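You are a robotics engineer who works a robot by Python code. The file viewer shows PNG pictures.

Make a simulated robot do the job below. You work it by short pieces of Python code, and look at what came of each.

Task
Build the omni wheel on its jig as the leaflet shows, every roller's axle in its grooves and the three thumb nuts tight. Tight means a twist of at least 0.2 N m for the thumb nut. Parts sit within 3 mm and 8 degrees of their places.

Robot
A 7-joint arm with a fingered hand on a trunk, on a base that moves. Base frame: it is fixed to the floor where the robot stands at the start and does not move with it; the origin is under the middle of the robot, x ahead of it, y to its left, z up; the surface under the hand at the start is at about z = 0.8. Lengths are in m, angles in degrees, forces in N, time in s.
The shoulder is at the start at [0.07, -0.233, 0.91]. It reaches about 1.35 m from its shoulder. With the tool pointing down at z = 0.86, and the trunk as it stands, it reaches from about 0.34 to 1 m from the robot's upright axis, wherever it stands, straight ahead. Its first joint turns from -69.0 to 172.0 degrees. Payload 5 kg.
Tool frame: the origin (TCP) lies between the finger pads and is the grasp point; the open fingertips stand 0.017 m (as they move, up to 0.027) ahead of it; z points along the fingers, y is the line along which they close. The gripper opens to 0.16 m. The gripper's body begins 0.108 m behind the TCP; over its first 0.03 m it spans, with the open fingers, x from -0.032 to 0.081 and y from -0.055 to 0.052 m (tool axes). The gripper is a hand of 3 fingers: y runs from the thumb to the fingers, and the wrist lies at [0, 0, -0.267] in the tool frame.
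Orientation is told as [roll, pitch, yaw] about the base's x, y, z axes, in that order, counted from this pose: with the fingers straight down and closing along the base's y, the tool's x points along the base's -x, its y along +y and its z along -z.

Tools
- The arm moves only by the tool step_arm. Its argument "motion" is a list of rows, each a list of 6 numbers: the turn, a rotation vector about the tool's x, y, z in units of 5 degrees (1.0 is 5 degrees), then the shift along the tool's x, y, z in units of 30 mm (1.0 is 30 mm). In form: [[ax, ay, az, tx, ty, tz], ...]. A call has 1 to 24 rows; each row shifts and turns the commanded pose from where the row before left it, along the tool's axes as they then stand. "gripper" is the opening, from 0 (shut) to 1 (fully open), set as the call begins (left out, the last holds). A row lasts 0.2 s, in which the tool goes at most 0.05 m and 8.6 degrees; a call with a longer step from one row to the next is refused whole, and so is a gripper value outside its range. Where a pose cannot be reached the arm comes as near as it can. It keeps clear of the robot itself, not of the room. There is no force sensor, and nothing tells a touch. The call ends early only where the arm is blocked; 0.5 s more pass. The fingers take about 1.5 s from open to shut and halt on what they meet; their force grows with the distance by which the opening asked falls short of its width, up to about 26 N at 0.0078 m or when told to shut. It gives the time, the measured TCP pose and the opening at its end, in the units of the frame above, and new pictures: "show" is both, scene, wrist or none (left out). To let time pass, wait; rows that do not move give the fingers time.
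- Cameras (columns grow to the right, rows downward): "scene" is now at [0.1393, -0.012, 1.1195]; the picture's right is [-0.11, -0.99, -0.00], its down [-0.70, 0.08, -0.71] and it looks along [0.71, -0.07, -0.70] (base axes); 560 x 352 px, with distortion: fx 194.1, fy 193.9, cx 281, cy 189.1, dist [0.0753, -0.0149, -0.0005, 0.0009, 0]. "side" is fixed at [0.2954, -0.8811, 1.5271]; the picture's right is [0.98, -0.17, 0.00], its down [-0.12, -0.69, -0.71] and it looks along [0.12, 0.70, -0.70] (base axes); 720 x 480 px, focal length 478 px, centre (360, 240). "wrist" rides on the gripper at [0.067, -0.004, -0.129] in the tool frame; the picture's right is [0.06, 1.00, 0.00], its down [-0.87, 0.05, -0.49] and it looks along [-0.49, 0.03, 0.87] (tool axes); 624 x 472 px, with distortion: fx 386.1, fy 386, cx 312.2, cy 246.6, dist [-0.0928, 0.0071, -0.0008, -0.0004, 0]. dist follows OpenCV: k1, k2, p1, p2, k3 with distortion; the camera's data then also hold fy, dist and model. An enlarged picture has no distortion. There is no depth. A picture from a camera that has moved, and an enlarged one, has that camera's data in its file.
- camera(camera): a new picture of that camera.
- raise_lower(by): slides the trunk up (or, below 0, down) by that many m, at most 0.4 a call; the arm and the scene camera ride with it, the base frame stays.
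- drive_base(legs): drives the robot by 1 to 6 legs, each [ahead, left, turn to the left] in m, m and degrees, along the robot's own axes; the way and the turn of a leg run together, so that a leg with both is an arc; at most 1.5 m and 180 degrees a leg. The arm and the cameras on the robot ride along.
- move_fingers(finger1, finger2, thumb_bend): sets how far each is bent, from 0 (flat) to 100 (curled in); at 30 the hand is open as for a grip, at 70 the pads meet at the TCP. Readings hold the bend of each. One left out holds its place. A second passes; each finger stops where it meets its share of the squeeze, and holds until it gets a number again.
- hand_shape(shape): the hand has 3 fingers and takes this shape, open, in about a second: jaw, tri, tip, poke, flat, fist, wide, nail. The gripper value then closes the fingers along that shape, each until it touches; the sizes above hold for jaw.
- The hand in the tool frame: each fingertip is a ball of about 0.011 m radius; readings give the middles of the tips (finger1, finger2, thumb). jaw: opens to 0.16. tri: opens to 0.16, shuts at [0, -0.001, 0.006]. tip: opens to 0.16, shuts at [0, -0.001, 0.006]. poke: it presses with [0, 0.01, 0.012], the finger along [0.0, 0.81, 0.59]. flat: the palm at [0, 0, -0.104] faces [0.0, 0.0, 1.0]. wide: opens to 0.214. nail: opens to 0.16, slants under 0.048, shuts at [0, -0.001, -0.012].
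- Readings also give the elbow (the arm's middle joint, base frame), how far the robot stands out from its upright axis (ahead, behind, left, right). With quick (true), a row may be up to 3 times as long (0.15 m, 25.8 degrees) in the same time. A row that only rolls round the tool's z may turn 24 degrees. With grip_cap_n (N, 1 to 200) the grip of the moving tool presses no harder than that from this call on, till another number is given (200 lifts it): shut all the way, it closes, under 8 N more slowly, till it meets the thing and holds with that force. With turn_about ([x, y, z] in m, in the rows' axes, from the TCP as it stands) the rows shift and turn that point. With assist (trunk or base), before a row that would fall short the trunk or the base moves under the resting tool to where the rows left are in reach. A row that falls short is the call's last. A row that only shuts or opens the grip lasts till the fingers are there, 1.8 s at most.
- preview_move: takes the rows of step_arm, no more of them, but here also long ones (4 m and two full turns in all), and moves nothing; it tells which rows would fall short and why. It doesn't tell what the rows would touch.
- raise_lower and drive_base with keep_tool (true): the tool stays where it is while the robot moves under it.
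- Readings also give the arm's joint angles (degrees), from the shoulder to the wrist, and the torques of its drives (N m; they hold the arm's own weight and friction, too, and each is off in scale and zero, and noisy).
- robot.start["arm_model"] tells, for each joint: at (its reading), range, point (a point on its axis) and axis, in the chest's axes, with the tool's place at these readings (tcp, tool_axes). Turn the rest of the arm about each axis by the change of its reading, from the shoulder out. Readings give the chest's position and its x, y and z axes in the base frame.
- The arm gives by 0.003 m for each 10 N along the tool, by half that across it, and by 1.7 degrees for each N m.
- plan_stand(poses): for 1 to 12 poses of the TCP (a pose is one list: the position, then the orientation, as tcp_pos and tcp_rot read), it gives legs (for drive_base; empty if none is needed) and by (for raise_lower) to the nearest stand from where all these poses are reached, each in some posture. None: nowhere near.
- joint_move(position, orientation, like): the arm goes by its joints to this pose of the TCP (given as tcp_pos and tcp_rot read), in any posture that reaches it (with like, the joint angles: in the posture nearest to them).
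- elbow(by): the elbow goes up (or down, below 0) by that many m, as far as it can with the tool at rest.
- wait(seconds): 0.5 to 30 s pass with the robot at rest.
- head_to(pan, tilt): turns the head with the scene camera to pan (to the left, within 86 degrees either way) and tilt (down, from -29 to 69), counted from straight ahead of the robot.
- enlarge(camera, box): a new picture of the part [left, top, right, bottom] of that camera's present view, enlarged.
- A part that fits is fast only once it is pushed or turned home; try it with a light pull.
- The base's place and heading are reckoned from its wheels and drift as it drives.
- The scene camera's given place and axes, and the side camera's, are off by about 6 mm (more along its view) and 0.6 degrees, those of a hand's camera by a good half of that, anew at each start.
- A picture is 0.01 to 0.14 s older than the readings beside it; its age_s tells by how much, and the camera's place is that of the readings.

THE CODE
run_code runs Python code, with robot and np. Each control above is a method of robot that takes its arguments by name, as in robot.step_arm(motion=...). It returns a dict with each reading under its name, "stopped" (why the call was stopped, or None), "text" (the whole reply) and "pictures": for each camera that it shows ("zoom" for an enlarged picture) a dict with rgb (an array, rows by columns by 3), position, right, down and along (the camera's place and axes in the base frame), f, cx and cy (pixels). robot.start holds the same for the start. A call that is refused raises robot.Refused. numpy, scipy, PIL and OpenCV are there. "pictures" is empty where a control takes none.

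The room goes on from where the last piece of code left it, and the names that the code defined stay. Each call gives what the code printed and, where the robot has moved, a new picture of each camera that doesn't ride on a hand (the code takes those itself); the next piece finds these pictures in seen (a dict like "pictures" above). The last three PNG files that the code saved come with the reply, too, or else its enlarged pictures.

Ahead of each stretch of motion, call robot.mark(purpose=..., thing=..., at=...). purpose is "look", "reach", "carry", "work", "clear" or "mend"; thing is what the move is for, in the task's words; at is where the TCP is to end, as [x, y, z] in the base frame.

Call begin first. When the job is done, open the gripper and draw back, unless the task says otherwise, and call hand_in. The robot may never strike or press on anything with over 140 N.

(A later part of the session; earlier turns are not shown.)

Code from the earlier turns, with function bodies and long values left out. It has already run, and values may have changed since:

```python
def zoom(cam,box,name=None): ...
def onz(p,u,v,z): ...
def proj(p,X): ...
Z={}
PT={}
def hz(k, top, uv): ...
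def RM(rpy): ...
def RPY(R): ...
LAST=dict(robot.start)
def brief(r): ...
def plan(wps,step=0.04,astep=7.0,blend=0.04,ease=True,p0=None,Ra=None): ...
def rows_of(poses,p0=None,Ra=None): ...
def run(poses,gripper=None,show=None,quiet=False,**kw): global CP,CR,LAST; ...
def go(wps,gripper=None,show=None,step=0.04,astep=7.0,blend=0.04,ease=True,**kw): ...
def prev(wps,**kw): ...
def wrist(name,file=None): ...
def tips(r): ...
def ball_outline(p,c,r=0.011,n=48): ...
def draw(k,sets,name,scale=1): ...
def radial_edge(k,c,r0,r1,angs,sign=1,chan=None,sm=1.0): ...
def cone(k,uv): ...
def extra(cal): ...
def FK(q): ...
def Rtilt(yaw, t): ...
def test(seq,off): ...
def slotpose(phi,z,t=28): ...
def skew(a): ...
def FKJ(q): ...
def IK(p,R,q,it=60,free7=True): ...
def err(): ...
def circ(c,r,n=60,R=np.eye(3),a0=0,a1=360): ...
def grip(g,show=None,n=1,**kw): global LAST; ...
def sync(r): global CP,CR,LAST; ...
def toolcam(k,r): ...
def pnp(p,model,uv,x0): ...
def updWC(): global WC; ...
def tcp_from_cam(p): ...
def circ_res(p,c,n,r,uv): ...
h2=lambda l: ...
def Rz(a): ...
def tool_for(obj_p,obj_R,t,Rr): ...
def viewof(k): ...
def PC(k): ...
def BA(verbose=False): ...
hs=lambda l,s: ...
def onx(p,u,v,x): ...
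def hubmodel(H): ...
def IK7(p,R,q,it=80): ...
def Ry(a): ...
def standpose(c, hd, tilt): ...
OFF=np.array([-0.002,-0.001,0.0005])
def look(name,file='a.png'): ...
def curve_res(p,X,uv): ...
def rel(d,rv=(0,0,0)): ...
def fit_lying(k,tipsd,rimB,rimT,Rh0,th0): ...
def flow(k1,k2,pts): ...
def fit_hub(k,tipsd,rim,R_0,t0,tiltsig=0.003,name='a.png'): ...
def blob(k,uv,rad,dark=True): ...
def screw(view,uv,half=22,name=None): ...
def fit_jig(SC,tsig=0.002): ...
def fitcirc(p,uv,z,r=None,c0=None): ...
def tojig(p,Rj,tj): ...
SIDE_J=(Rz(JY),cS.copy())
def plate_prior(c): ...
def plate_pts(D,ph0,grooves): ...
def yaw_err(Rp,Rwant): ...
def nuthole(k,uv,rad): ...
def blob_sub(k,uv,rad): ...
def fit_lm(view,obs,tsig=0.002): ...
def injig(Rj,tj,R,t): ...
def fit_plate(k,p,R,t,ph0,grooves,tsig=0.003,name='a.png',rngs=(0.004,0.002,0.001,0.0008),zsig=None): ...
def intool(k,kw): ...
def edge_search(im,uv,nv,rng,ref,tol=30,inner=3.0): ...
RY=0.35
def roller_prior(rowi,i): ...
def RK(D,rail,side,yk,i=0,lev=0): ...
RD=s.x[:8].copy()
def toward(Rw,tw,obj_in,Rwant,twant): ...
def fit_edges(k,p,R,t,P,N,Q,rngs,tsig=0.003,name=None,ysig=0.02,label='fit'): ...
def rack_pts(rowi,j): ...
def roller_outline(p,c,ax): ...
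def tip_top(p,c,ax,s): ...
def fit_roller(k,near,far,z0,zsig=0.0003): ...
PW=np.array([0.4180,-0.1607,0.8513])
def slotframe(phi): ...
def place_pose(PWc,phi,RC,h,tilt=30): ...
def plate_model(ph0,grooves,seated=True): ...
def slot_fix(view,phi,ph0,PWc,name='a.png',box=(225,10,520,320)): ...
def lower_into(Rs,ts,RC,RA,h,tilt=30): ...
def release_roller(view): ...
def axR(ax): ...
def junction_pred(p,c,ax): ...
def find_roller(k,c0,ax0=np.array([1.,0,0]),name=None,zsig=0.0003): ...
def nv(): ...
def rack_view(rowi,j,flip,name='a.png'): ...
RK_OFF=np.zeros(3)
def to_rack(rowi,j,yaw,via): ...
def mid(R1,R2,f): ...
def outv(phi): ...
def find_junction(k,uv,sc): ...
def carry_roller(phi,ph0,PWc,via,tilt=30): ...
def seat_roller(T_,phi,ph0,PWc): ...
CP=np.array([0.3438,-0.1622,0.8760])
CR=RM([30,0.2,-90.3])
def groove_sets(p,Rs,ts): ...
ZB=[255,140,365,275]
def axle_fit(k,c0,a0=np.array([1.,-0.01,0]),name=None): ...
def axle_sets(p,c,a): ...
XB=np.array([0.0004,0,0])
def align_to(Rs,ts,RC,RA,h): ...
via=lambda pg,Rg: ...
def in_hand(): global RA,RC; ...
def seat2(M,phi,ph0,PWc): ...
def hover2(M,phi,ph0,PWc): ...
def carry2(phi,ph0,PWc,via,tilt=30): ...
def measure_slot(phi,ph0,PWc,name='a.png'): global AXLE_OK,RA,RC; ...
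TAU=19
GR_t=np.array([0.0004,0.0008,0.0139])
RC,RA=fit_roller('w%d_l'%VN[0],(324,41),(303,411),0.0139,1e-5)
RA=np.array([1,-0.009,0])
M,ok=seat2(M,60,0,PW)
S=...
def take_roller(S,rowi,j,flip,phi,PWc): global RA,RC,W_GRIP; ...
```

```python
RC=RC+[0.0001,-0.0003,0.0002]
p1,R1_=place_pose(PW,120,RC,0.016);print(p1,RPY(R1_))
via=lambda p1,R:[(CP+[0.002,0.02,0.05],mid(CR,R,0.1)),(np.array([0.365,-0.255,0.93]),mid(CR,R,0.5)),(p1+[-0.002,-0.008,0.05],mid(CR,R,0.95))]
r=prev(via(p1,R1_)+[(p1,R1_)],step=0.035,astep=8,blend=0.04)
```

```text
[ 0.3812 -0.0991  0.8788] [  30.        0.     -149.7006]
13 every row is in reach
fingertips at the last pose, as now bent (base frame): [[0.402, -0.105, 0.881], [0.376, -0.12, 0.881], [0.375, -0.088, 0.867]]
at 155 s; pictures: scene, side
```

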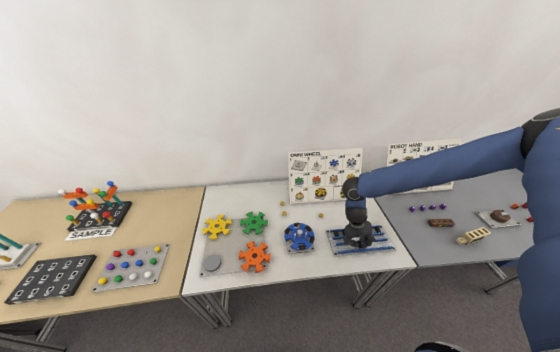

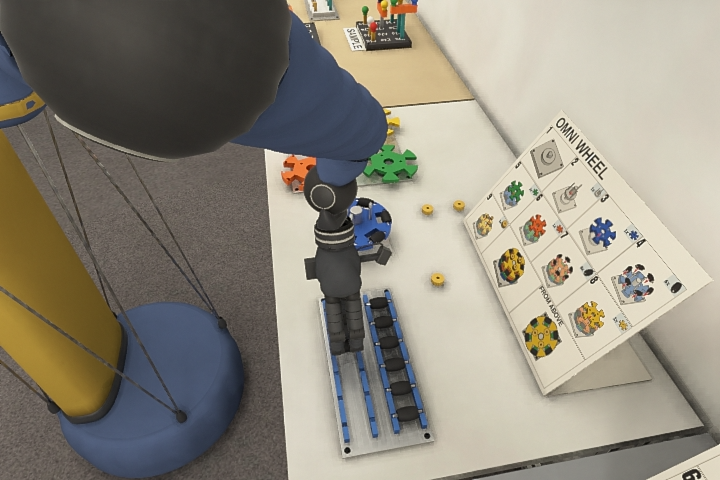

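```python
M=carry2(120,0,PW,via)
```

```text
t 158.1 stop None tcp [0.3814, -0.0992, 0.8818] [29.8, -0.2, -149.4] | cmd [ 0.3812 -0.0991  0.8788] [  30.     0.  -149.7] w 0.0 bend [71.0, 71.0, 70.0]
  tips [[0.0144, 0.0055, 0.0038], [-0.0157, 0.0066, 0.0048], [0.0002, -0.0065, 0.003]] q [96.8, 0.6, -135.8, 114.0, -75.3, -16.2, -97.1] tq [49.17, 1.37, 13.54, 3.42, -1.52, -0.52, -0.05] chest z 1.4565 elbow [0.4101, -0.2155, 1.4973]
Traceback (most recent call last):
  File "code120", line 2, in <module>
    M=carry2(120,0,PW,via)
  File "code111", line 10, in carry2
    assert LAST['grip_width']>0.007
           ^^^^^^^^^^^^^^^^^^^^^^^^
AssertionError
at 158 s; pictures: scene, side
```

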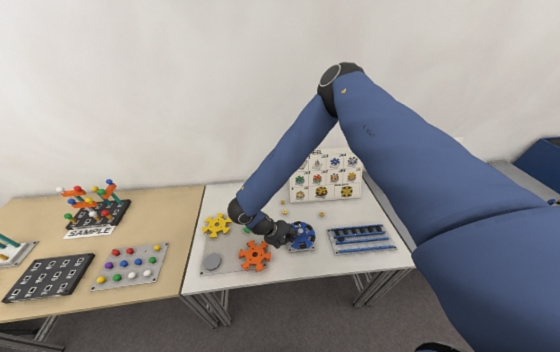

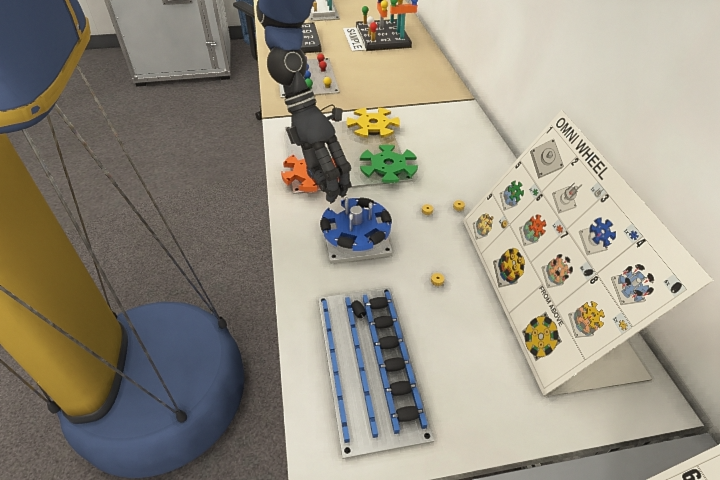

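```python
Z['side_d1']=zoom('side',[310,270,430,350],'a.png')
Z['scene_d1']=zoom('scene',[320,215,400,265],'b.png')
Z['side_d2']=zoom('side',[305,175,405,270],'c.png')
print(GR_t,TAU,RY)
```

```text
[0.0004 0.0008 0.0139] 19 0.35
at 158 s; pictures: a.png, b.png, c.png
```

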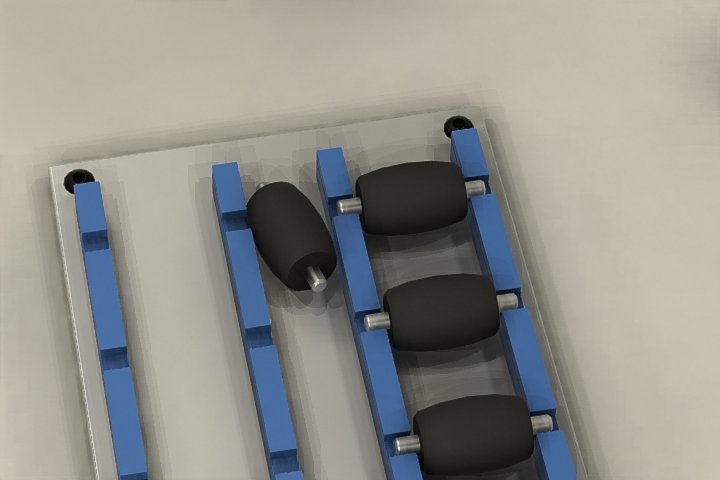

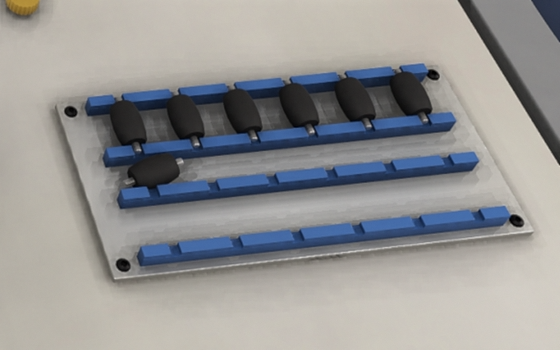

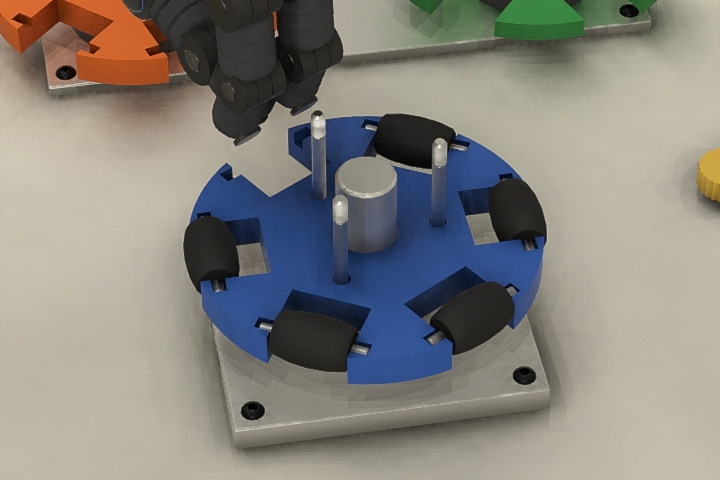

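```python
Z['side_d3']=zoom('side',[340,283,384,327],'a.png')
Z['side_d4']=zoom('side',[360,405,440,460],'b.png')
Z['scene_d3']=zoom('scene',[328,224,358,254],'c.png')
print(roller_prior(0,0),roller_prior(1,0),RK_OFF,OFF,SIDE_J)
print({k:v for k,v in PT.items()})
```

```text
[ 0.3505 -0.3544  0.8197] [ 0.4263 -0.3538  0.8197] [0. 0. 0.] [-0.002  -0.001   0.0005] (array([[ 1.    , -0.0052,  0.    ],
       [ 0.0052,  1.    ,  0.    ],
       [ 0.    ,  0.    ,  1.    ]]), array([ 0.4189, -0.1593,  0.8127]))
{'j1': array([ 0.3624, -0.1036,  0.8142]), 'j2': array([ 0.4745, -0.1033,  0.8142]), 'j3': array([ 0.4753, -0.2154,  0.8142]), 'j4': array([ 0.3633, -0.216 ,  0.8142]), 'bc': array([0.3464, 0.2508, 0.8354]), 'b1': array([0.3242, 0.2712, 0.8354]), 'b2': array([0.3751, 0.2597, 0.8354]), 'b3': array([0.3396, 0.2212, 0.8354]), 'oc': array([0.3474, 0.06  , 0.8354]), 'o1': array([0.3255, 0.0806, 0.8354]), 'o2': array([0.3763, 0.069 , 0.8354]), 'o3': array([0.341 , 0.0308, 0.8354]), 'gc': array([0.5379, 0.0614, 0.8295]), 'g1': array([0.5267, 0.0895, 0.8295]), 'g2': array([0.5674, 0.0568, 0.8295]), 'g3': array([0.5189, 0.0377, 0.8295]), 'yc': array([0.5368, 0.2521, 0.8295]), 'y1': array([0.5257, 0.2799, 0.8295]), 'y2': array([0.5664, 0.2474, 0.8295]), 'y3': array([0.5179, 0.2284, 0.8295]), 'gk1': array([0.6054, 0.0336, 0.8295]), 'gk2': array([0.6103, 0.0674, 0.8295]), 'gk3': array([0.5952, 0.1062, 0.8295]), 'ht': array([ 0.783 , -0.0293,  0.8577]), 's1': array([ 0.7583, -0.0119,  0.8705]), 's2': array([ 0.8101, -0.0168,  0.8705]), 's3': array([ 0.7799, -0.0591,  0.8705]), 'n1': array([ 0.6654, -0.1056,  0.8155]), 'n2': array([ 0.5912, -0.107 ,  0.8155]), 'n3': array([ 0.5453, -0.309 ,  0.8155]), 'k1': array([ 0.3289, -0.3191,  0.8081]), 'k2': array([ 0.4509, -0.3181,  0.8081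]), 'k3': array([ 0.3307, -0.6016,  0.8081]), 'k4': array([ 0.453 , -0.6009,  0.8081]), 'a1': array([ 0.3297, -0.3535,  0.8197]), 'a2': array([ 0.3301, -0.3963,  0.8197]), 'a7': array([ 0.4055, -0.3529,  0.8197]), 'a8': array([ 0.4061, -0.3961,  0.8197]), 'a9': array([ 0.4064, -0.439 ,  0.8197]), 'a12': array([ 0.4075, -0.5684,  0.8197]), 'a6': array([ 0.3314, -0.5688,  0.8197]), 'kc': array([ 0.4184, -0.1592,  0.8355])}
at 158 s; pictures: a.png, b.png, c.png
```

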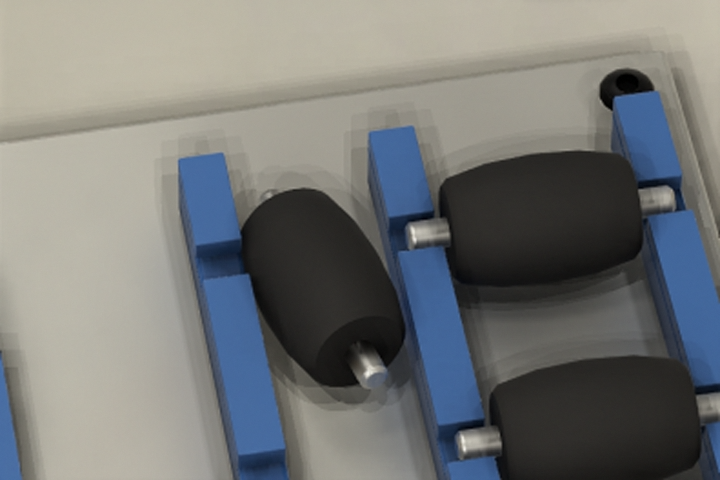

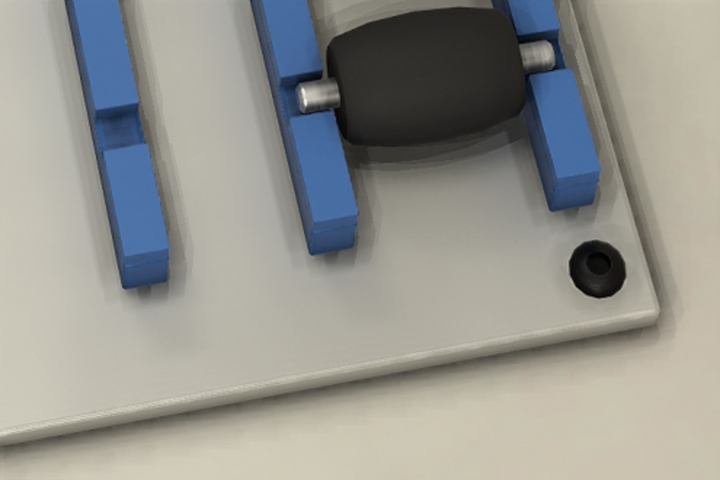

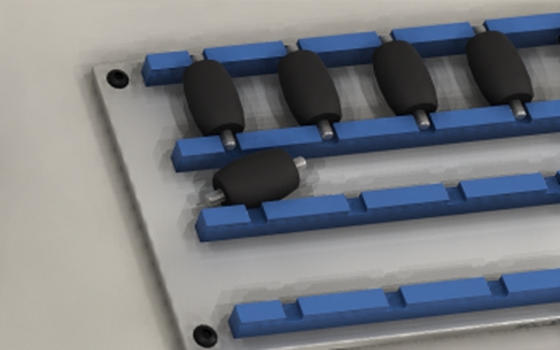

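```python
print(RD)
p=PC('side_d4');zt=0.8205
for top,bot in [((312,224),(310,255)),((357,215),(354,247)),((123,259),(122,289)),((168,251),(166,282))]:
    T=onz(p,*top,zt);hs=np.linspace(0,0.03,301);e=[np.linalg.norm(proj(p,T-[0,0,h])[0]-bot) for h in hs];print(T,hs[np.argmin(e)],min(e))
p=PC('side_d3')
for uv in [(180,158),(224,153),(370,131),(414,127),(614,96),(658,92),(240,240),(252,275),(388,219),(399,252)]: print(uv,onz(p,*uv,zt))
for z in (0.8165,0.8175,0.8185): print(z,onz(p,376,378,z),onz(p,269,198,z))
print('row1 tips',onz(p,408,237,zt-0.001),onz(p,672,199,zt-0.001))
```

```text
[0.0178 0.0253 0.0036 0.0428 0.0223 0.0134 0.0036 0.0762]
[ 0.404  -0.5907  0.8205] 0.012599999999999998 1.9222806717486853
[ 0.4119 -0.5906  0.8205] 0.013 1.6094003677484925
[ 0.371  -0.5911  0.8205] 0.0124 0.5663997175923567
[ 0.3788 -0.5911  0.8205] 0.012799999999999999 0.19619584088443878
(180, 158) [ 0.37   -0.3306  0.8205]
(224, 153) [ 0.3776 -0.3308  0.8205]
(370, 131) [ 0.403  -0.3304  0.8205]
(414, 127) [ 0.4106 -0.3308  0.8205]
(614, 96) [ 0.4458 -0.3301  0.8205]
(658, 92) [ 0.4535 -0.3305  0.8205]
(240, 240) [ 0.3773 -0.3495  0.8205]
(252, 275) [ 0.3781 -0.357   0.8205]
(388, 219) [ 0.4027 -0.3494  0.8205]
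(399, 252) [ 0.4032 -0.3565  0.8205]
0.8165 [ 0.3954 -0.3784  0.8165] [ 0.3841 -0.3386  0.8165]
0.8175 [ 0.3953 -0.3791  0.8175] [ 0.3839 -0.3393  0.8175]
0.8185 [ 0.3951 -0.3798  0.8185] [ 0.3838 -0.3401  0.8185]
row1 tips [ 0.4054 -0.353   0.8195] [ 0.4511 -0.3528  0.8195]
at 158 s; pictures: none, as the robot has not moved
```

```python
Rv=RM([2.5,0,5.0]);pv=np.array([0.3865,-0.3465,0.8265])
Ry=lambda tilt,yaw:RM([tilt,0,yaw])
wps=[(CP+[-0.004,0.004,0.058],Ry(27,200)),(np.array([0.38,-0.19,0.94]),Ry(14,125)),(np.array([0.384,-0.29,0.925]),Ry(6,55)),(pv+[0,0.004,0.065],Ry(3,10)),(pv+[0,0,0.032],Rv)]
ps=plan(wps,step=0.04,astep=8.3,blend=0.04);print(len(ps))
r=prev(wps,step=0.04,astep=8.3,blend=0.04)
print([round(p[2],3) for p,R in ps[:6]])
```

```text
27
24 every row is in reach
fingertips at the last pose, as now bent (base frame): [[0.371, -0.341, 0.855], [0.401, -0.337, 0.855], [0.387, -0.352, 0.856]]
[np.float64(0.902), np.float64(0.931), np.float64(0.934), np.float64(0.936), np.float64(0.938), np.float64(0.938)]
at 158 s; pictures: scene, side
```

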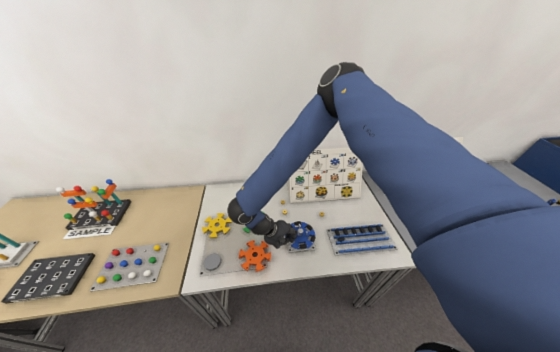

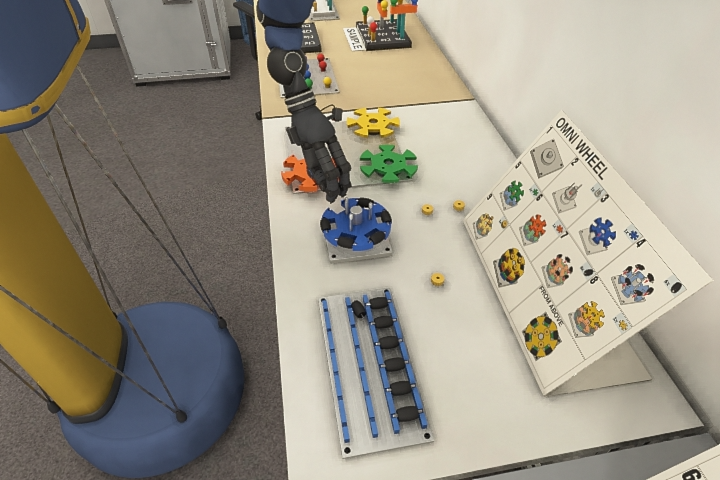

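```python
robot.mark(purpose='mend',thing='roller',at=[float(v) for v in pv])
run(ps[:5],quiet=True);r=run(ps[5:],gripper=0.076/0.16)
v,Rw,tw,n=rack_view(0,5,False)
Z[v+'_f']=zoom('wrist',[130,70,500,380],'b.png')
```

```text
t 164.6 stop None tcp [0.3867, -0.3471, 0.86] [2.6, 0.1, 4.9] | cmd [ 0.3865 -0.3465  0.8585] [2.5 0.  5. ] w 0.0758 bend [51.0, 51.0, 51.0]
  tips [[0.0161, 0.0485, 0.0069], [-0.0148, 0.0494, 0.0052], [-0.0002, -0.0498, 0.0056]] q [88.7, 55.3, -120.1, 113.7, -59.4, -11.4, 50.0] tq [39.42, 0.68, 18.86, 4.37, 0.25, -0.12, -0.17] chest z 1.4563 elbow [0.195, -0.6765, 1.43]
rack n 157 inl 153 mad 0.43 t [ 0.0367 -0.0065  0.0377] rot [-0.08  0.13 -0.01]
rack world off [-0.0003  0.      0.002 ]
at 165 s; pictures: scene, side, a.png, b.png
```

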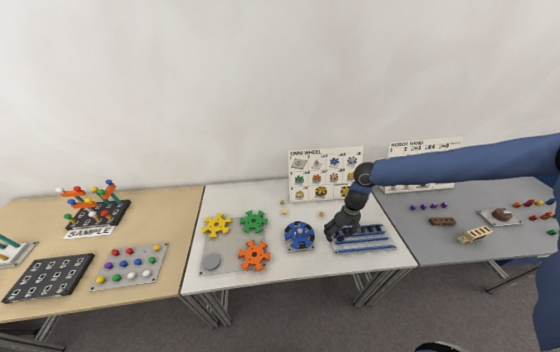

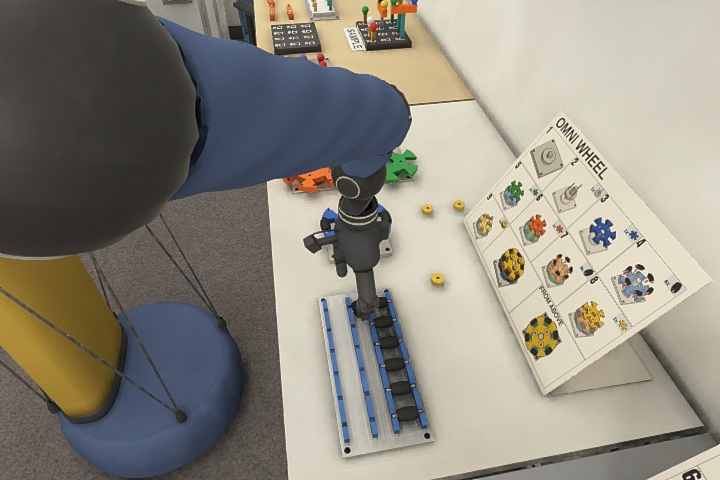

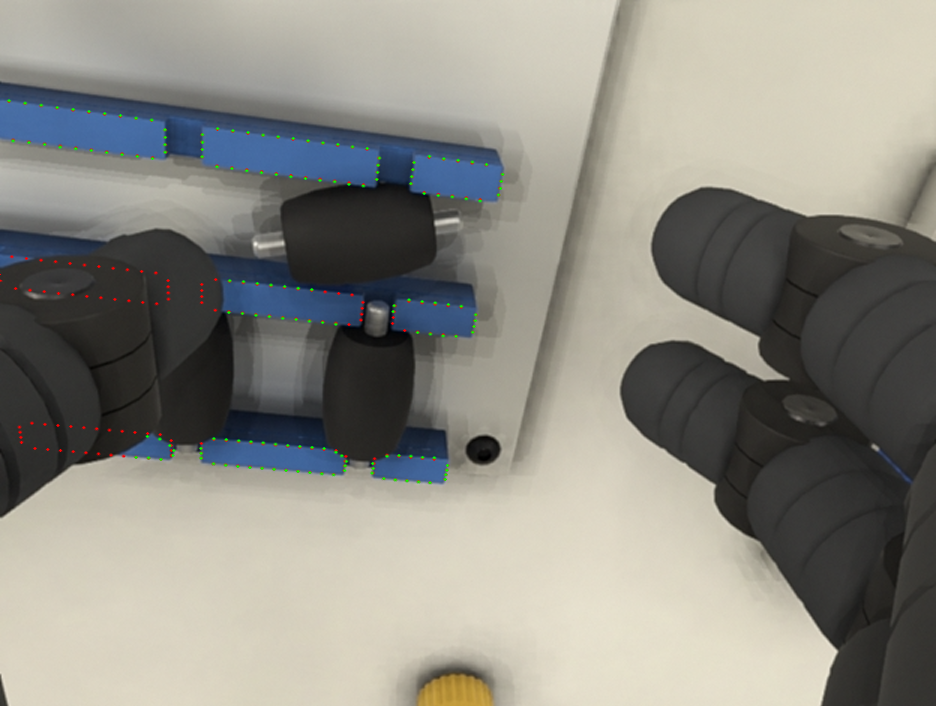

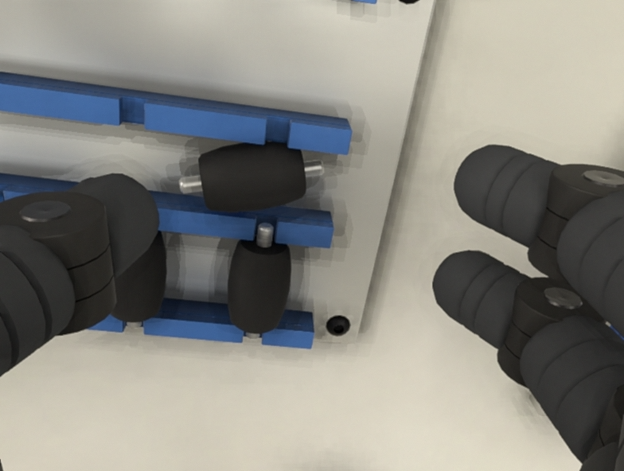

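```python
pk=tojig(toolcam(v+'_f',None),Rw,tw)
for z in (-0.001,-0.002,-0.003): print(z,onz(pk,180,186,z),onz(pk,324,168,z))
print('plate edge',onz(pk,402,160,-0.0134))
print(LAST.keys())
tips=lambda:np.array(LAST['tips'] if 'tips' in LAST else LAST['finger_tips'])
```

```text
-0.001 [ 0.0427 -0.0282 -0.001 ] [ 0.031  0.016 -0.001]
-0.002 [ 0.0431 -0.0284 -0.002 ] [ 0.0314  0.0161 -0.002 ]
-0.003 [ 0.0436 -0.0285 -0.003 ] [ 0.0317  0.0163 -0.003 ]
plate edge [ 0.0292  0.0433 -0.0134]
dict_keys(['stopped', 'text', 'time_s', 'tcp_pos', 'tcp_rot', 'grip_width', 'shape', 'bend', 'fingertips', 'joint angles', 'joint torques', 'elbow', "joints allow a turn about the tool's z of", 'trunk travel left (down, up)', 'robot x, y, heading', 'stands out', 'chest position', 'chest axes', 'head pan, tilt', 'pictures'])
at 165 s; pictures: none, as the robot has not moved
```

```python
def inrack(Rw,tw):
    T=np.array(LAST['fingertips']);print('tcp in rack',Rw.T@(-tw),'tips',(T-tw)@Rw)
Rwant=RM([2.5,0,4.6]).T
pg,Rg=toward(Rw,tw,np.array([0.0340,0.006,0.0078+0.013]),Rwant,np.zeros(3))
go([(pg,Rg)],step=0.01)
v,Rw,tw,n=rack_view(0,5,False,name=None);inrack(Rw,tw)
assert n>80
pg,Rg=toward(Rw,tw,np.array([0.0340,0.006,0.0080]),Rwant,np.zeros(3))
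go([(pg+[0,0,0.009],Rg),(pg,Rg)],step=0.005,blend=0.002)
v,Rw,tw,n=rack_view(0,5,False);inrack(Rw,tw)
Z['side_d5']=zoom('side',[320,265,420,345],'b.png')
```

```text
t 165.3 stop None tcp [0.385, -0.3472, 0.8428] [2.6, 0.1, 5.0] | cmd [ 0.3844 -0.3483  0.8412] [2.3 0.1 5. ] w 0.0758 bend [51.0, 51.0, 51.0]
  tips [[0.0161, 0.0485, 0.0069], [-0.0148, 0.0494, 0.0052], [-0.0002, -0.0498, 0.0056]] q [87.1, 55.1, -120.2, 112.8, -58.2, -12.2, 49.1] tq [37.79, 0.32, 18.5, 4.67, 0.36, -0.36, 0.03] chest z 1.4563 elbow [0.1939, -0.6762, 1.4202]
rack n 150 inl 147 mad 0.37 t [ 0.0349 -0.0049  0.0209] rot [-0.04  0.22 -0.13]
rack world off [ 0.0004 -0.0001  0.0012]
tcp in rack [0.0344 0.0068 0.0212] tips [[ 0.0143  0.0541  0.0165]
 [ 0.045   0.0575  0.0183]
 [ 0.0387 -0.0425  0.0133]]
t 166.6 stop None tcp [0.3849, -0.3487, 0.8297] [2.6, 0.1, 5.0] | cmd [ 0.3839 -0.3492  0.8281] [2.2 0.3 4.8] w 0.0758 bend [51.0, 51.0, 51.0]
  tips [[0.0161, 0.0485, 0.0069], [-0.0148, 0.0494, 0.0052], [-0.0002, -0.0498, 0.0056]] q [85.8, 54.8, -120.2, 111.8, -57.2, -12.8, 48.3] tq [39.18, 0.23, 18.79, 3.46, -0.02, -0.34, 0.11] chest z 1.4562 elbow [0.1953, -0.6773, 1.4124]
rack n 146 inl 137 mad 0.42 t [ 0.0342 -0.0034  0.0079] rot [-0.04  0.09 -0.16]
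rack world off [-0.0002  0.0007 -0.0005]
tcp in rack [0.0338 0.0058 0.0081] tips [[ 0.0137  0.0531  0.0034]
 [ 0.0445  0.0565  0.0052]
 [ 0.0381 -0.0435  0.0003]]
at 167 s; pictures: scene, side, a.png, b.png
```

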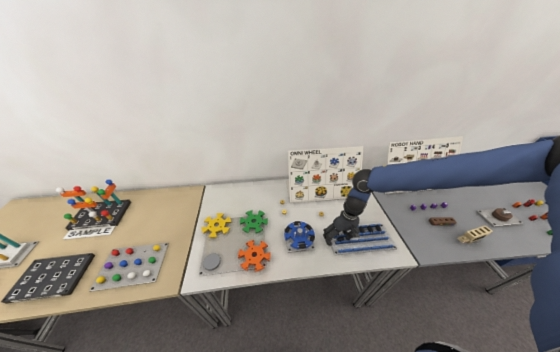

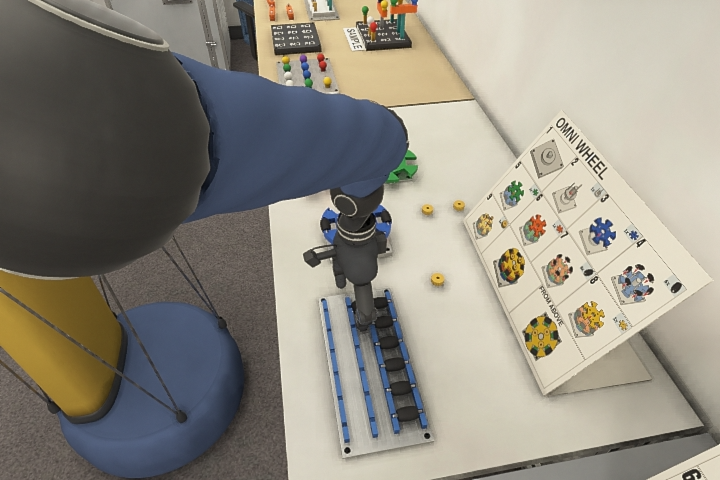

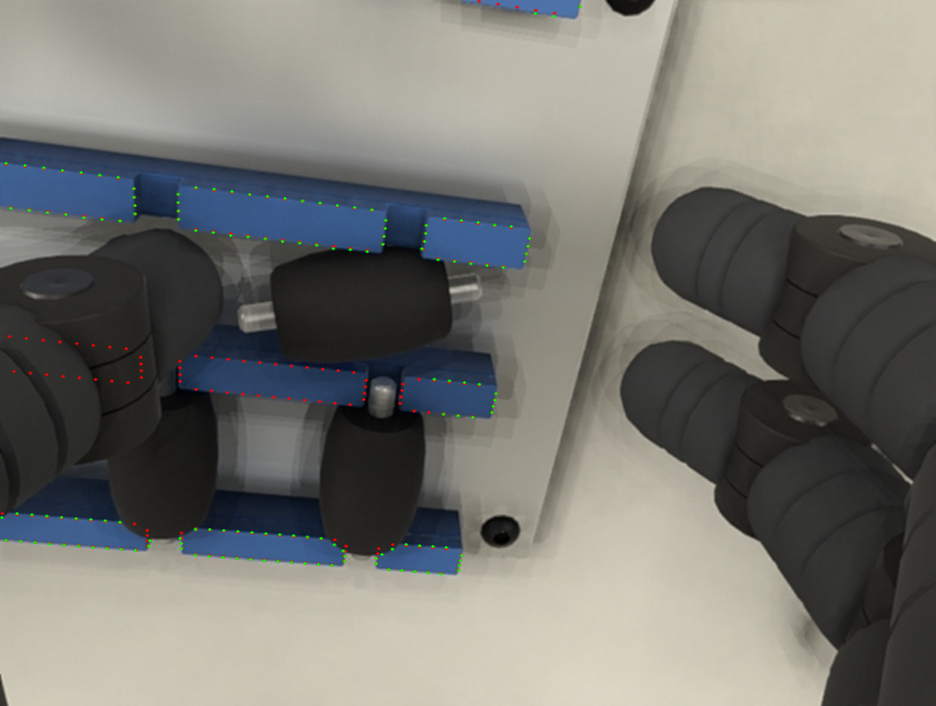

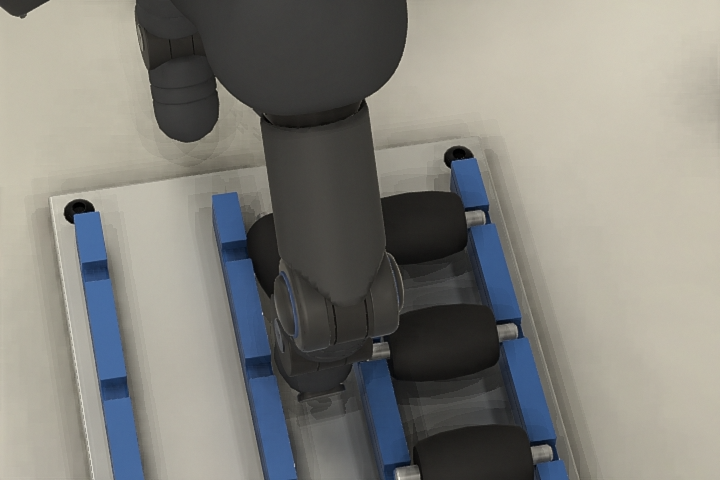

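```python
pg,Rg=toward(Rw,tw,np.array([0.0352,0.0085,0.0063]),RM([1.0,0,4.6]).T,np.zeros(3))
ps=[(CP+(pg-CP)*f,mid(CR,Rg,f)) for f in (0.25,0.5,0.75,1)]
run(ps,gripper=0.043/0.16,grip_cap_n=4)
v,Rw,tw,n=rack_view(0,5,False);inrack(Rw,tw)
Z[v+'_f']=zoom('wrist',[200,130,420,300],'b.png')
```

```text
t 167.8 stop None tcp [0.3858, -0.3462, 0.8259] [0.8, 0.5, 4.9] | cmd [ 0.3853 -0.3465  0.8262] [0.5 0.4 4.6] w 0.0435 bend [60.0, 60.0, 60.0]
  tips [[0.0146, 0.0318, 0.006], [-0.0145, 0.032, 0.0063], [0.0002, -0.0317, 0.0044]] q [85.8, 53.3, -120.4, 111.6, -58.8, -13.6, 50.1] tq [39.54, 2.17, 17.94, 4.09, -0.05, -0.25, -0.11] chest z 1.4562 elbow [0.2076, -0.6664, 1.4086]
rack n 126 inl 121 mad 0.4 t [ 0.0349 -0.0057  0.0065] rot [-0.03  0.15 -0.14]
rack world off [ 0.0001  0.0002 -0.0006]
tcp in rack [0.0344 0.0084 0.0062] tips [[ 0.0172  0.039   0.0008]
 [ 0.0462  0.0416  0.0003]
 [ 0.0367 -0.0231  0.0014]]
at 168 s; pictures: scene, side, a.png, b.png
```

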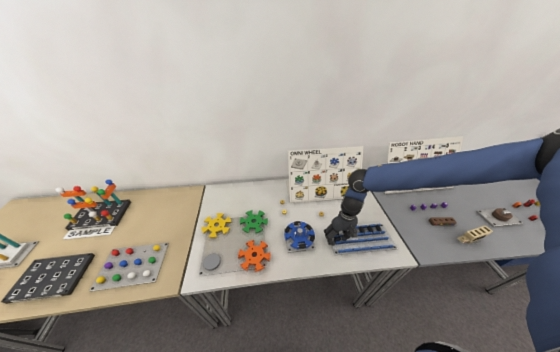

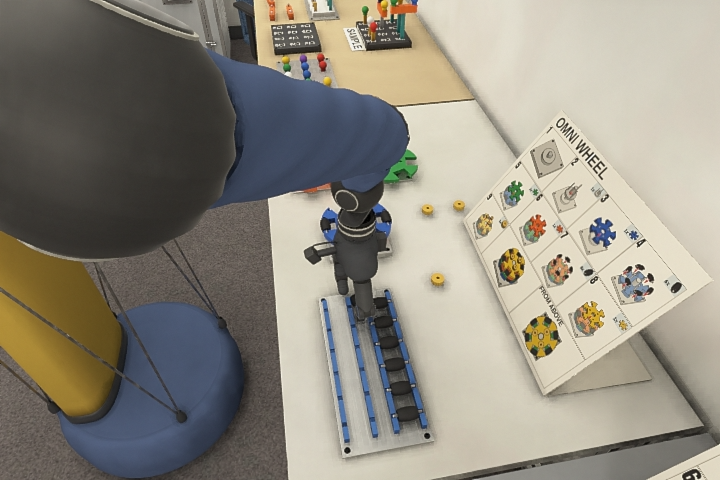

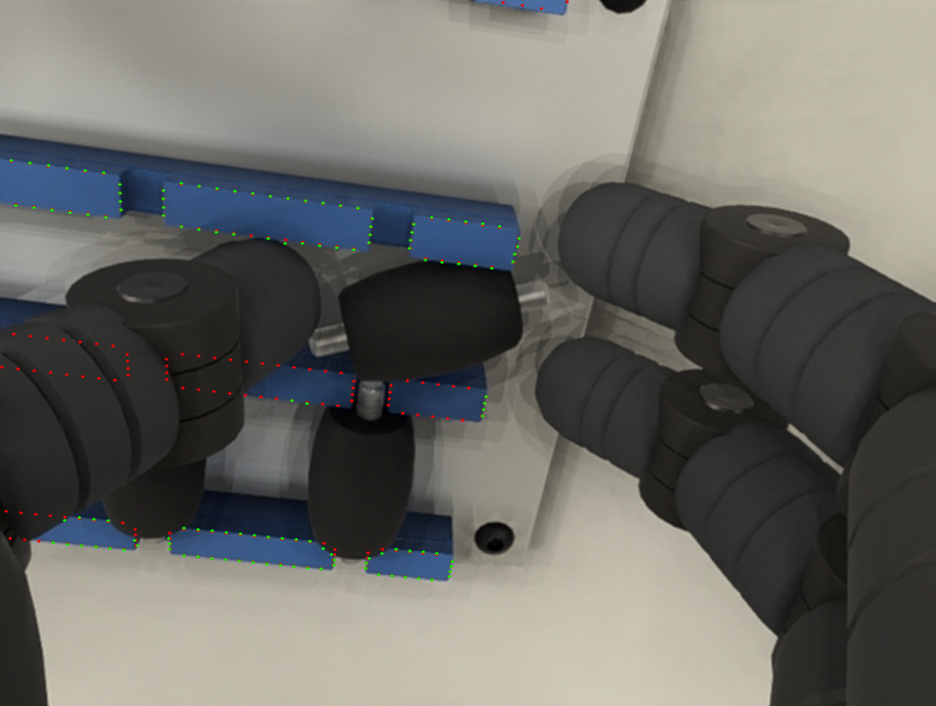

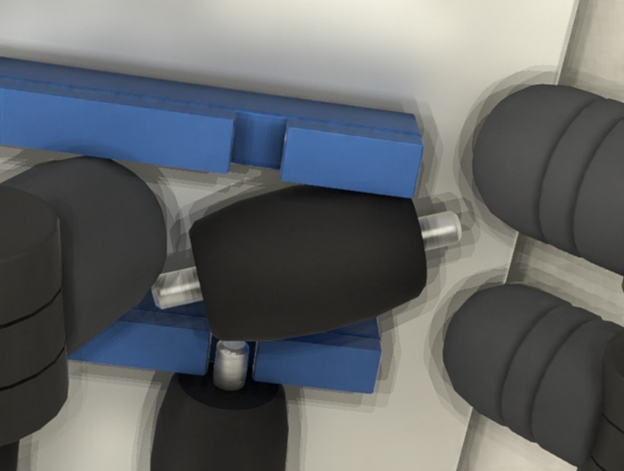

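```python
pk=tojig(toolcam(v+'_f',None),Rw,tw)
for z in (0.001,-0.001,-0.002,-0.003):
    a,b=onz(pk,156,294,z),onz(pk,461,226,z);print(z,a,b,np.linalg.norm(a-b))
Z['side_d6']=zoom('side',[335,270,395,330],'a.png')
Z['scene_d6']=zoom('scene',[322,218,362,258],'c.png')
```

```text
0.001 [ 0.0451 -0.0118  0.001 ] [0.0284 0.0298 0.001 ] 0.044850706288777874
-0.001 [ 0.0462 -0.012  -0.001 ] [ 0.0292  0.0302 -0.001 ] 0.04551263087915981
-0.002 [ 0.0467 -0.0121 -0.002 ] [ 0.0296  0.0305 -0.002 ] 0.04584359317435078
-0.003 [ 0.0473 -0.0122 -0.003 ] [ 0.0301  0.0307 -0.003 ] 0.046174555469541745
at 168 s; pictures: a.png, c.png
```

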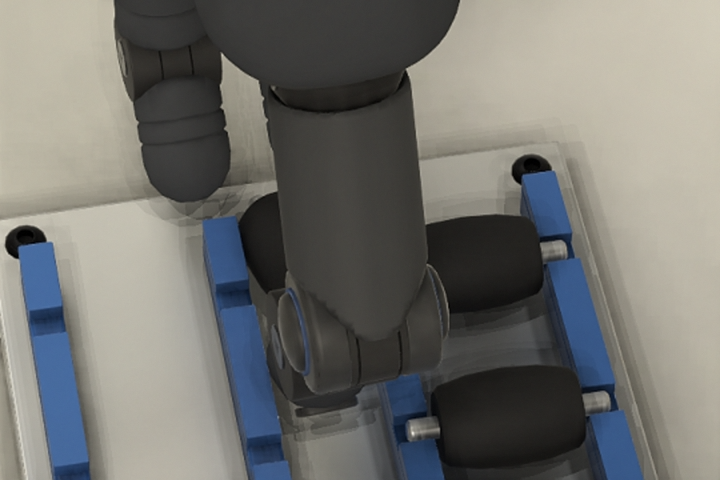

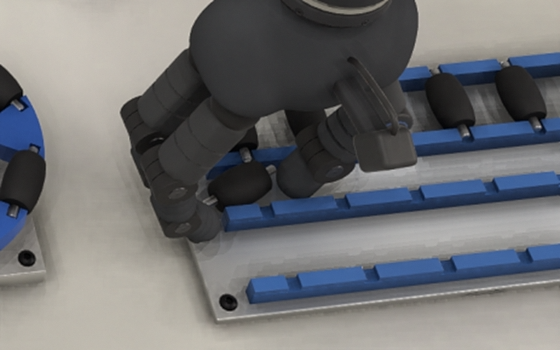

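```python
pa,Ra=toward(Rw,tw,np.array([0.0350,0.0030,0.0058]),RM([0.3,0,4.6]).T,np.zeros(3))
pb,Rb=toward(Rw,tw,np.array([0.0395,0.0028,0.0058]),RM([0.3,0,-2.4]).T,np.zeros(3))
go([(pa,Ra),(pb,Rb)],step=0.003,astep=1.6,blend=0.001)
v,Rw,tw,n=rack_view(0,5,False,name=None);inrack(Rw,tw)
Z[v+'_f']=zoom('wrist',[200,130,420,300],'b.png')
```

```text
t 169.7 stop None tcp [0.3899, -0.351, 0.8267] [0.0, -0.1, -2.5] | cmd [ 0.3904 -0.3521  0.8258] [ 0.  -0.1 -2.4] w 0.0421 bend [59.0, 59.0, 59.0]
  tips [[0.0155, 0.0325, 0.0068], [-0.0153, 0.0316, 0.0067], [-0.0003, -0.0325, 0.0047]] q [85.4, 53.3, -120.1, 111.1, -58.9, -14.6, 56.9] tq [37.96, 1.93, 18.27, 4.12, -0.03, -0.15, -0.07] chest z 1.4597 elbow [0.2096, -0.6673, 1.4104]
rack n 144 inl 138 mad 0.41 t [ 0.0394 -0.005   0.0057] rot [-0.07  0.03 -0.05]
rack world off [-0.0002  0.0002  0.0016]
tcp in rack [0.0396 0.0031 0.0059] tips [[ 0.0256  0.0363 -0.0009]
 [ 0.0563  0.034  -0.0007]
 [ 0.0384 -0.0293  0.0011]]
at 170 s; pictures: scene, side, b.png
```

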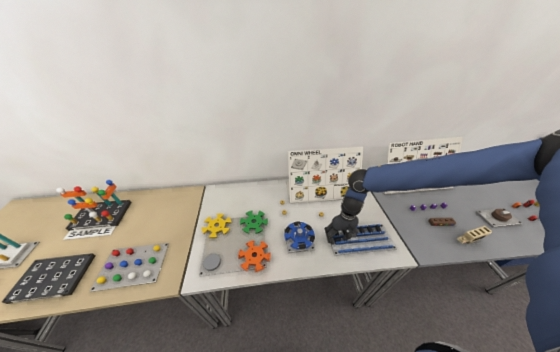

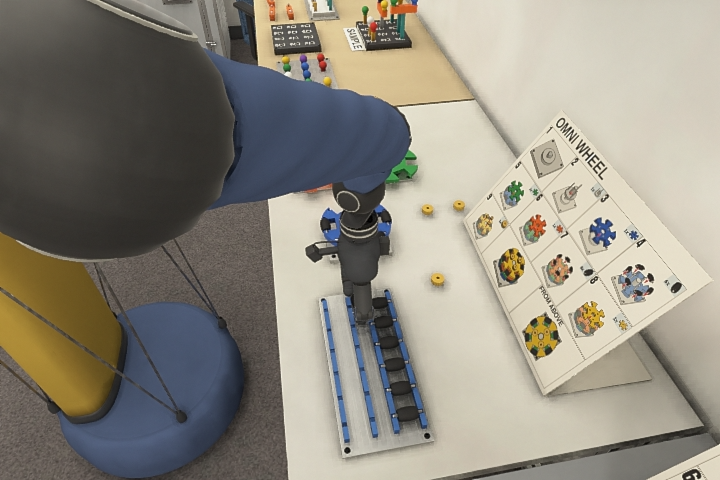

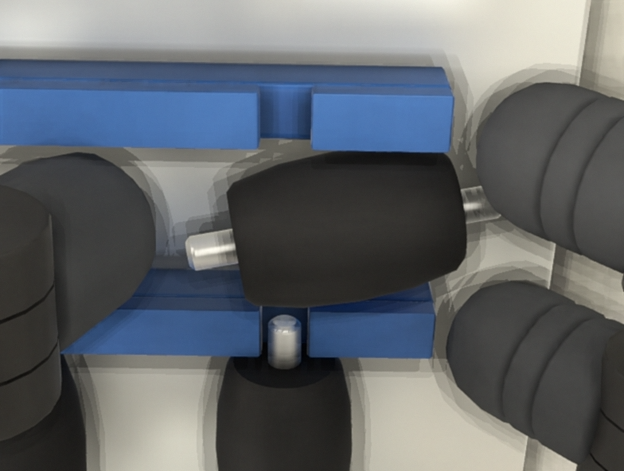

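```python
pk=tojig(toolcam(v+'_f',None),Rw,tw)
for z in (-0.001,-0.002,-0.003):
    a,b=onz(pk,189,254,z),onz(pk,466,207,z);print(z,a,b,np.linalg.norm(a-b),np.degrees(np.arctan2(a[0]-b[0],b[1]-a[1])))
```

```text
-0.001 [ 0.0421 -0.0136 -0.001 ] [ 0.034   0.0257 -0.001 ] 0.04006669560069379 11.57547259508606
-0.002 [ 0.0426 -0.0137 -0.002 ] [ 0.0345  0.0259 -0.002 ] 0.04036034706487063 11.575472595086062
-0.003 [ 0.0431 -0.0138 -0.003 ] [ 0.0349  0.026  -0.003 ] 0.040653998529047455 11.575472595086055
at 170 s; pictures: none, as the robot has not moved
```

```python
pb,Rb=toward(Rw,tw,np.array([0.0378,0.0075,0.0052]),RM([0.3,0,2.0]).T,np.zeros(3))
ps=[(CP+(pb-CP)*f,mid(CR,Rb,f)) for f in (0.4,0.8,1)]
run(ps,quiet=True)
v0=nv();look(v0,None);Z[v0+'_f']=zoom('wrist',[200,130,420,300],'a.png')
r=grip(0,grip_cap_n=4)
v,Rw,tw,n=rack_view(0,5,False,name=None);inrack(Rw,tw)
Z[v+'_f']=zoom('wrist',[200,130,420,300],'b.png')
```

```text
t 171.9 stop None tcp [0.3884, -0.3457, 0.8252] [0.2, 0.0, 2.2] | cmd [ 0.3886 -0.3478  0.8251] [0.2 0.1 2.2] w 0.0302 bend [62.0, 63.0, 62.0]
  tips [[0.0157, 0.0245, 0.0073], [-0.015, 0.0248, 0.006], [-0.0004, -0.0277, 0.0054]] q [85.4, 53.0, -120.2, 111.1, -58.6, -14.4, 52.6] tq [36.57, 1.51, 17.48, 5.34, -0.1, -0.58, -0.11] chest z 1.4597 elbow [0.2105, -0.6626, 1.4116]
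rack n 121 inl 116 mad 0.39 t [ 0.0383 -0.0058  0.0049] rot [-0.02  0.02 -0.05]
rack world off [ 0.0013  0.0008 -0.0002]
tcp in rack [0.0381 0.007  0.0049] tips [[ 0.0216  0.031  -0.0023]
 [ 0.0523  0.0323 -0.001 ]
 [ 0.0394 -0.0206 -0.0007]]
at 172 s; pictures: scene, side, a.png, b.png
```

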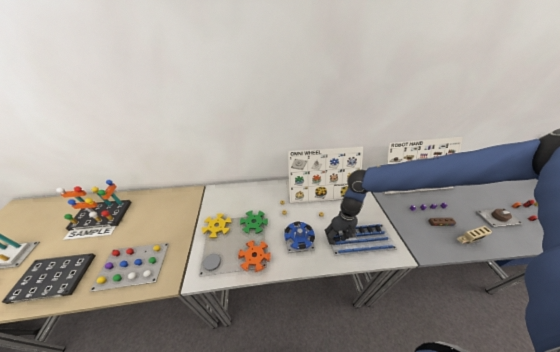

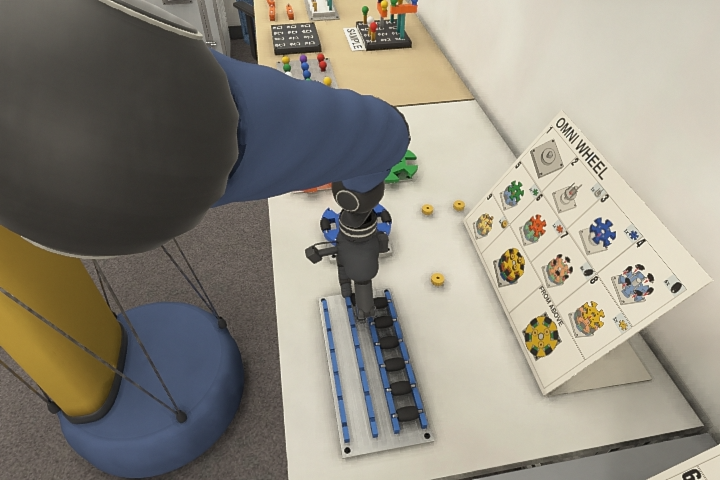

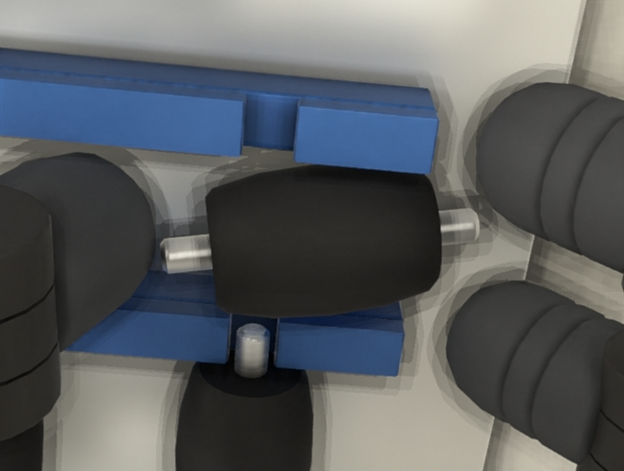

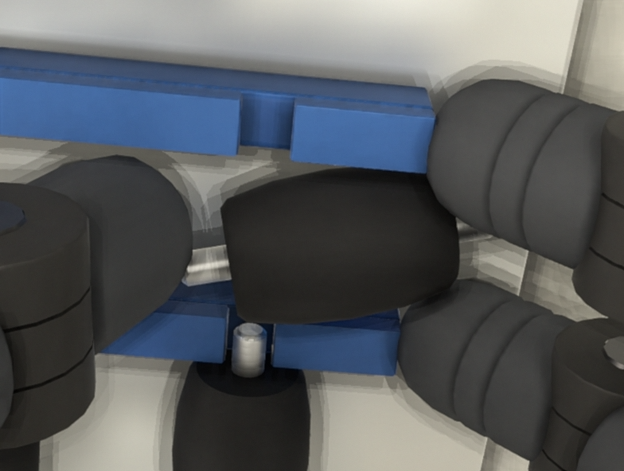

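```python
go([(CP+[0,0.004,0.0008],CR),(CP+[0,0.004,0.006],CR)],step=0.003,blend=0.001)
v,Rw,tw,n=rack_view(0,5,False,name=None);inrack(Rw,tw)
Z[v+'_f']=zoom('wrist',[200,130,420,300],'b.png')
Z['scene_d7']=zoom('scene',[322,218,362,258],'c.png')
```

```text
t 173.1 stop None tcp [0.39, -0.343, 0.832] [0.1, -0.1, 2.2] | cmd [ 0.3886 -0.3438  0.8311] [0.2 0.1 2.2] w 0.0301 bend [62.0, 63.0, 62.0]
  tips [[0.0157, 0.0245, 0.0073], [-0.0143, 0.0239, 0.0062], [-0.0004, -0.0277, 0.0054]] q [85.7, 52.9, -119.9, 111.6, -59.4, -14.3, 53.3] tq [40.29, 1.21, 19.57, 4.18, -0.26, -0.18, -0.06] chest z 1.4597 elbow [0.2103, -0.6643, 1.411]
rack n 117 inl 114 mad 0.42 t [ 0.0387 -0.0094  0.0111] rot [-0.04  0.1   0.03]
rack world off [0.0003 0.0004 0.0003]
tcp in rack [0.0384 0.0106 0.0111] tips [[ 0.0219  0.0346  0.0039]
 [ 0.0519  0.035   0.005 ]
 [ 0.0397 -0.017   0.0056]]
at 173 s; pictures: scene, side, b.png, c.png
```

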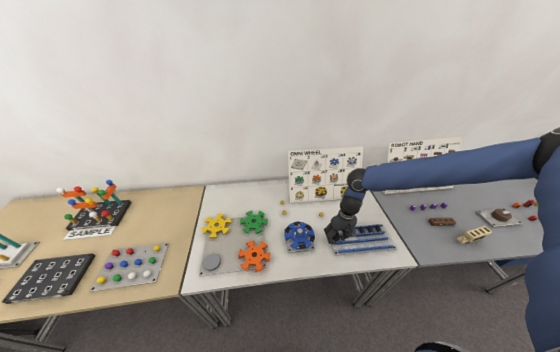

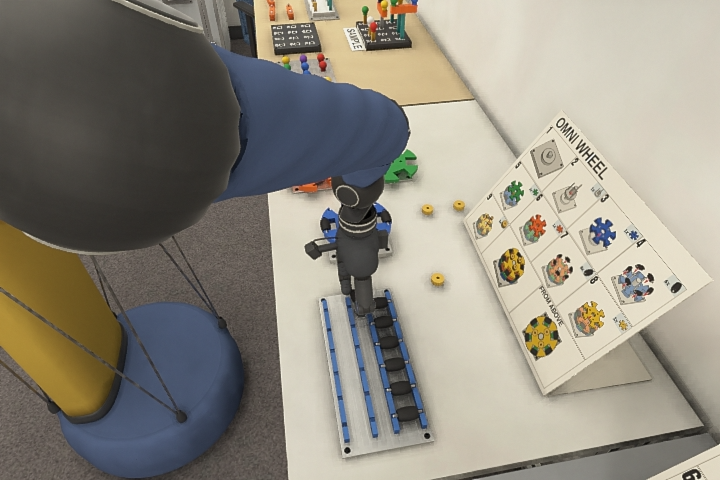

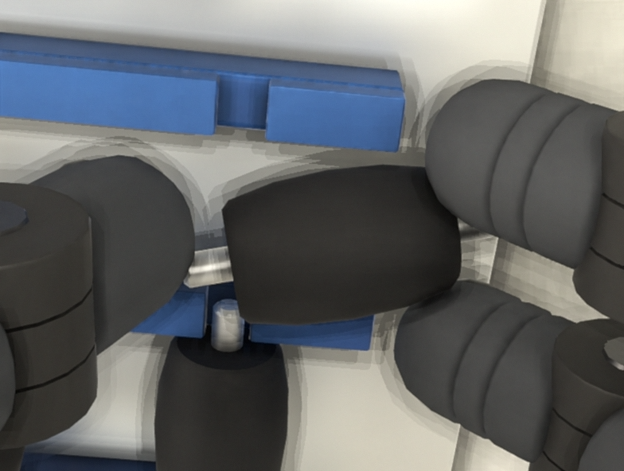

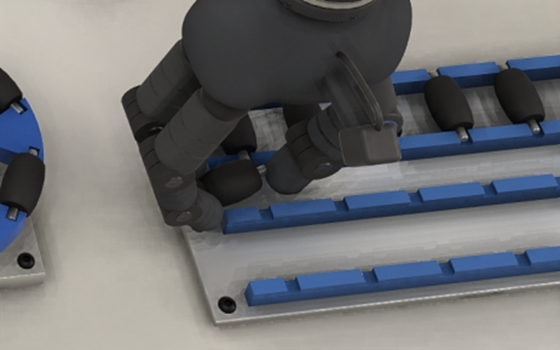

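```python
TD=np.array([0.568,-0.225,0.8195])
robot.mark(purpose='mend',thing='roller',at=[float(x) for x in TD])
wps=[(CP+[0.002,0.004,0.028],Ry(0,5)),(np.array([0.49,-0.315,0.857]),Ry(0,35)),(TD+[-0.005,-0.01,0.028],Ry(0,80)),(TD+[0,0,0.006],Ry(0,83))]
r=prev(wps,step=0.025,astep=7,blend=0.02)
assert 'every row' in r['text']
go(wps,step=0.025,astep=7,blend=0.02)
v=nv();look(v,None);Z[v+'_f']=zoom('wrist',[200,130,420,300],'b.png')
Z['side_d8']=zoom('side',[400,200,480,280],'a.png')
```

```text
14 every row is in reach
fingertips at the last pose, as now bent (base frame): [[0.542, -0.236, 0.819], [0.546, -0.206, 0.821], [0.596, -0.227, 0.822]]
t 176.4 stop None tcp [0.5678, -0.2248, 0.8273] [0.0, 0.0, 82.8] | cmd [ 0.568  -0.225   0.8255] [ 0.  0. 83.] w 0.0285 bend [62.0, 63.0, 62.0]
  tips [[0.0157, 0.0245, 0.0073], [-0.0143, 0.0239, 0.0062], [0.0, -0.0273, 0.0049]] q [90.1, 30.7, -125.6, 89.2, -54.4, 0.3, -24.2] tq [54.06, 0.03, 19.15, -0.27, -0.09, -0.36, 0.18] chest z 1.4585 elbow [0.3476, -0.495, 1.4385]
at 176 s; pictures: scene, side, b.png, a.png
```

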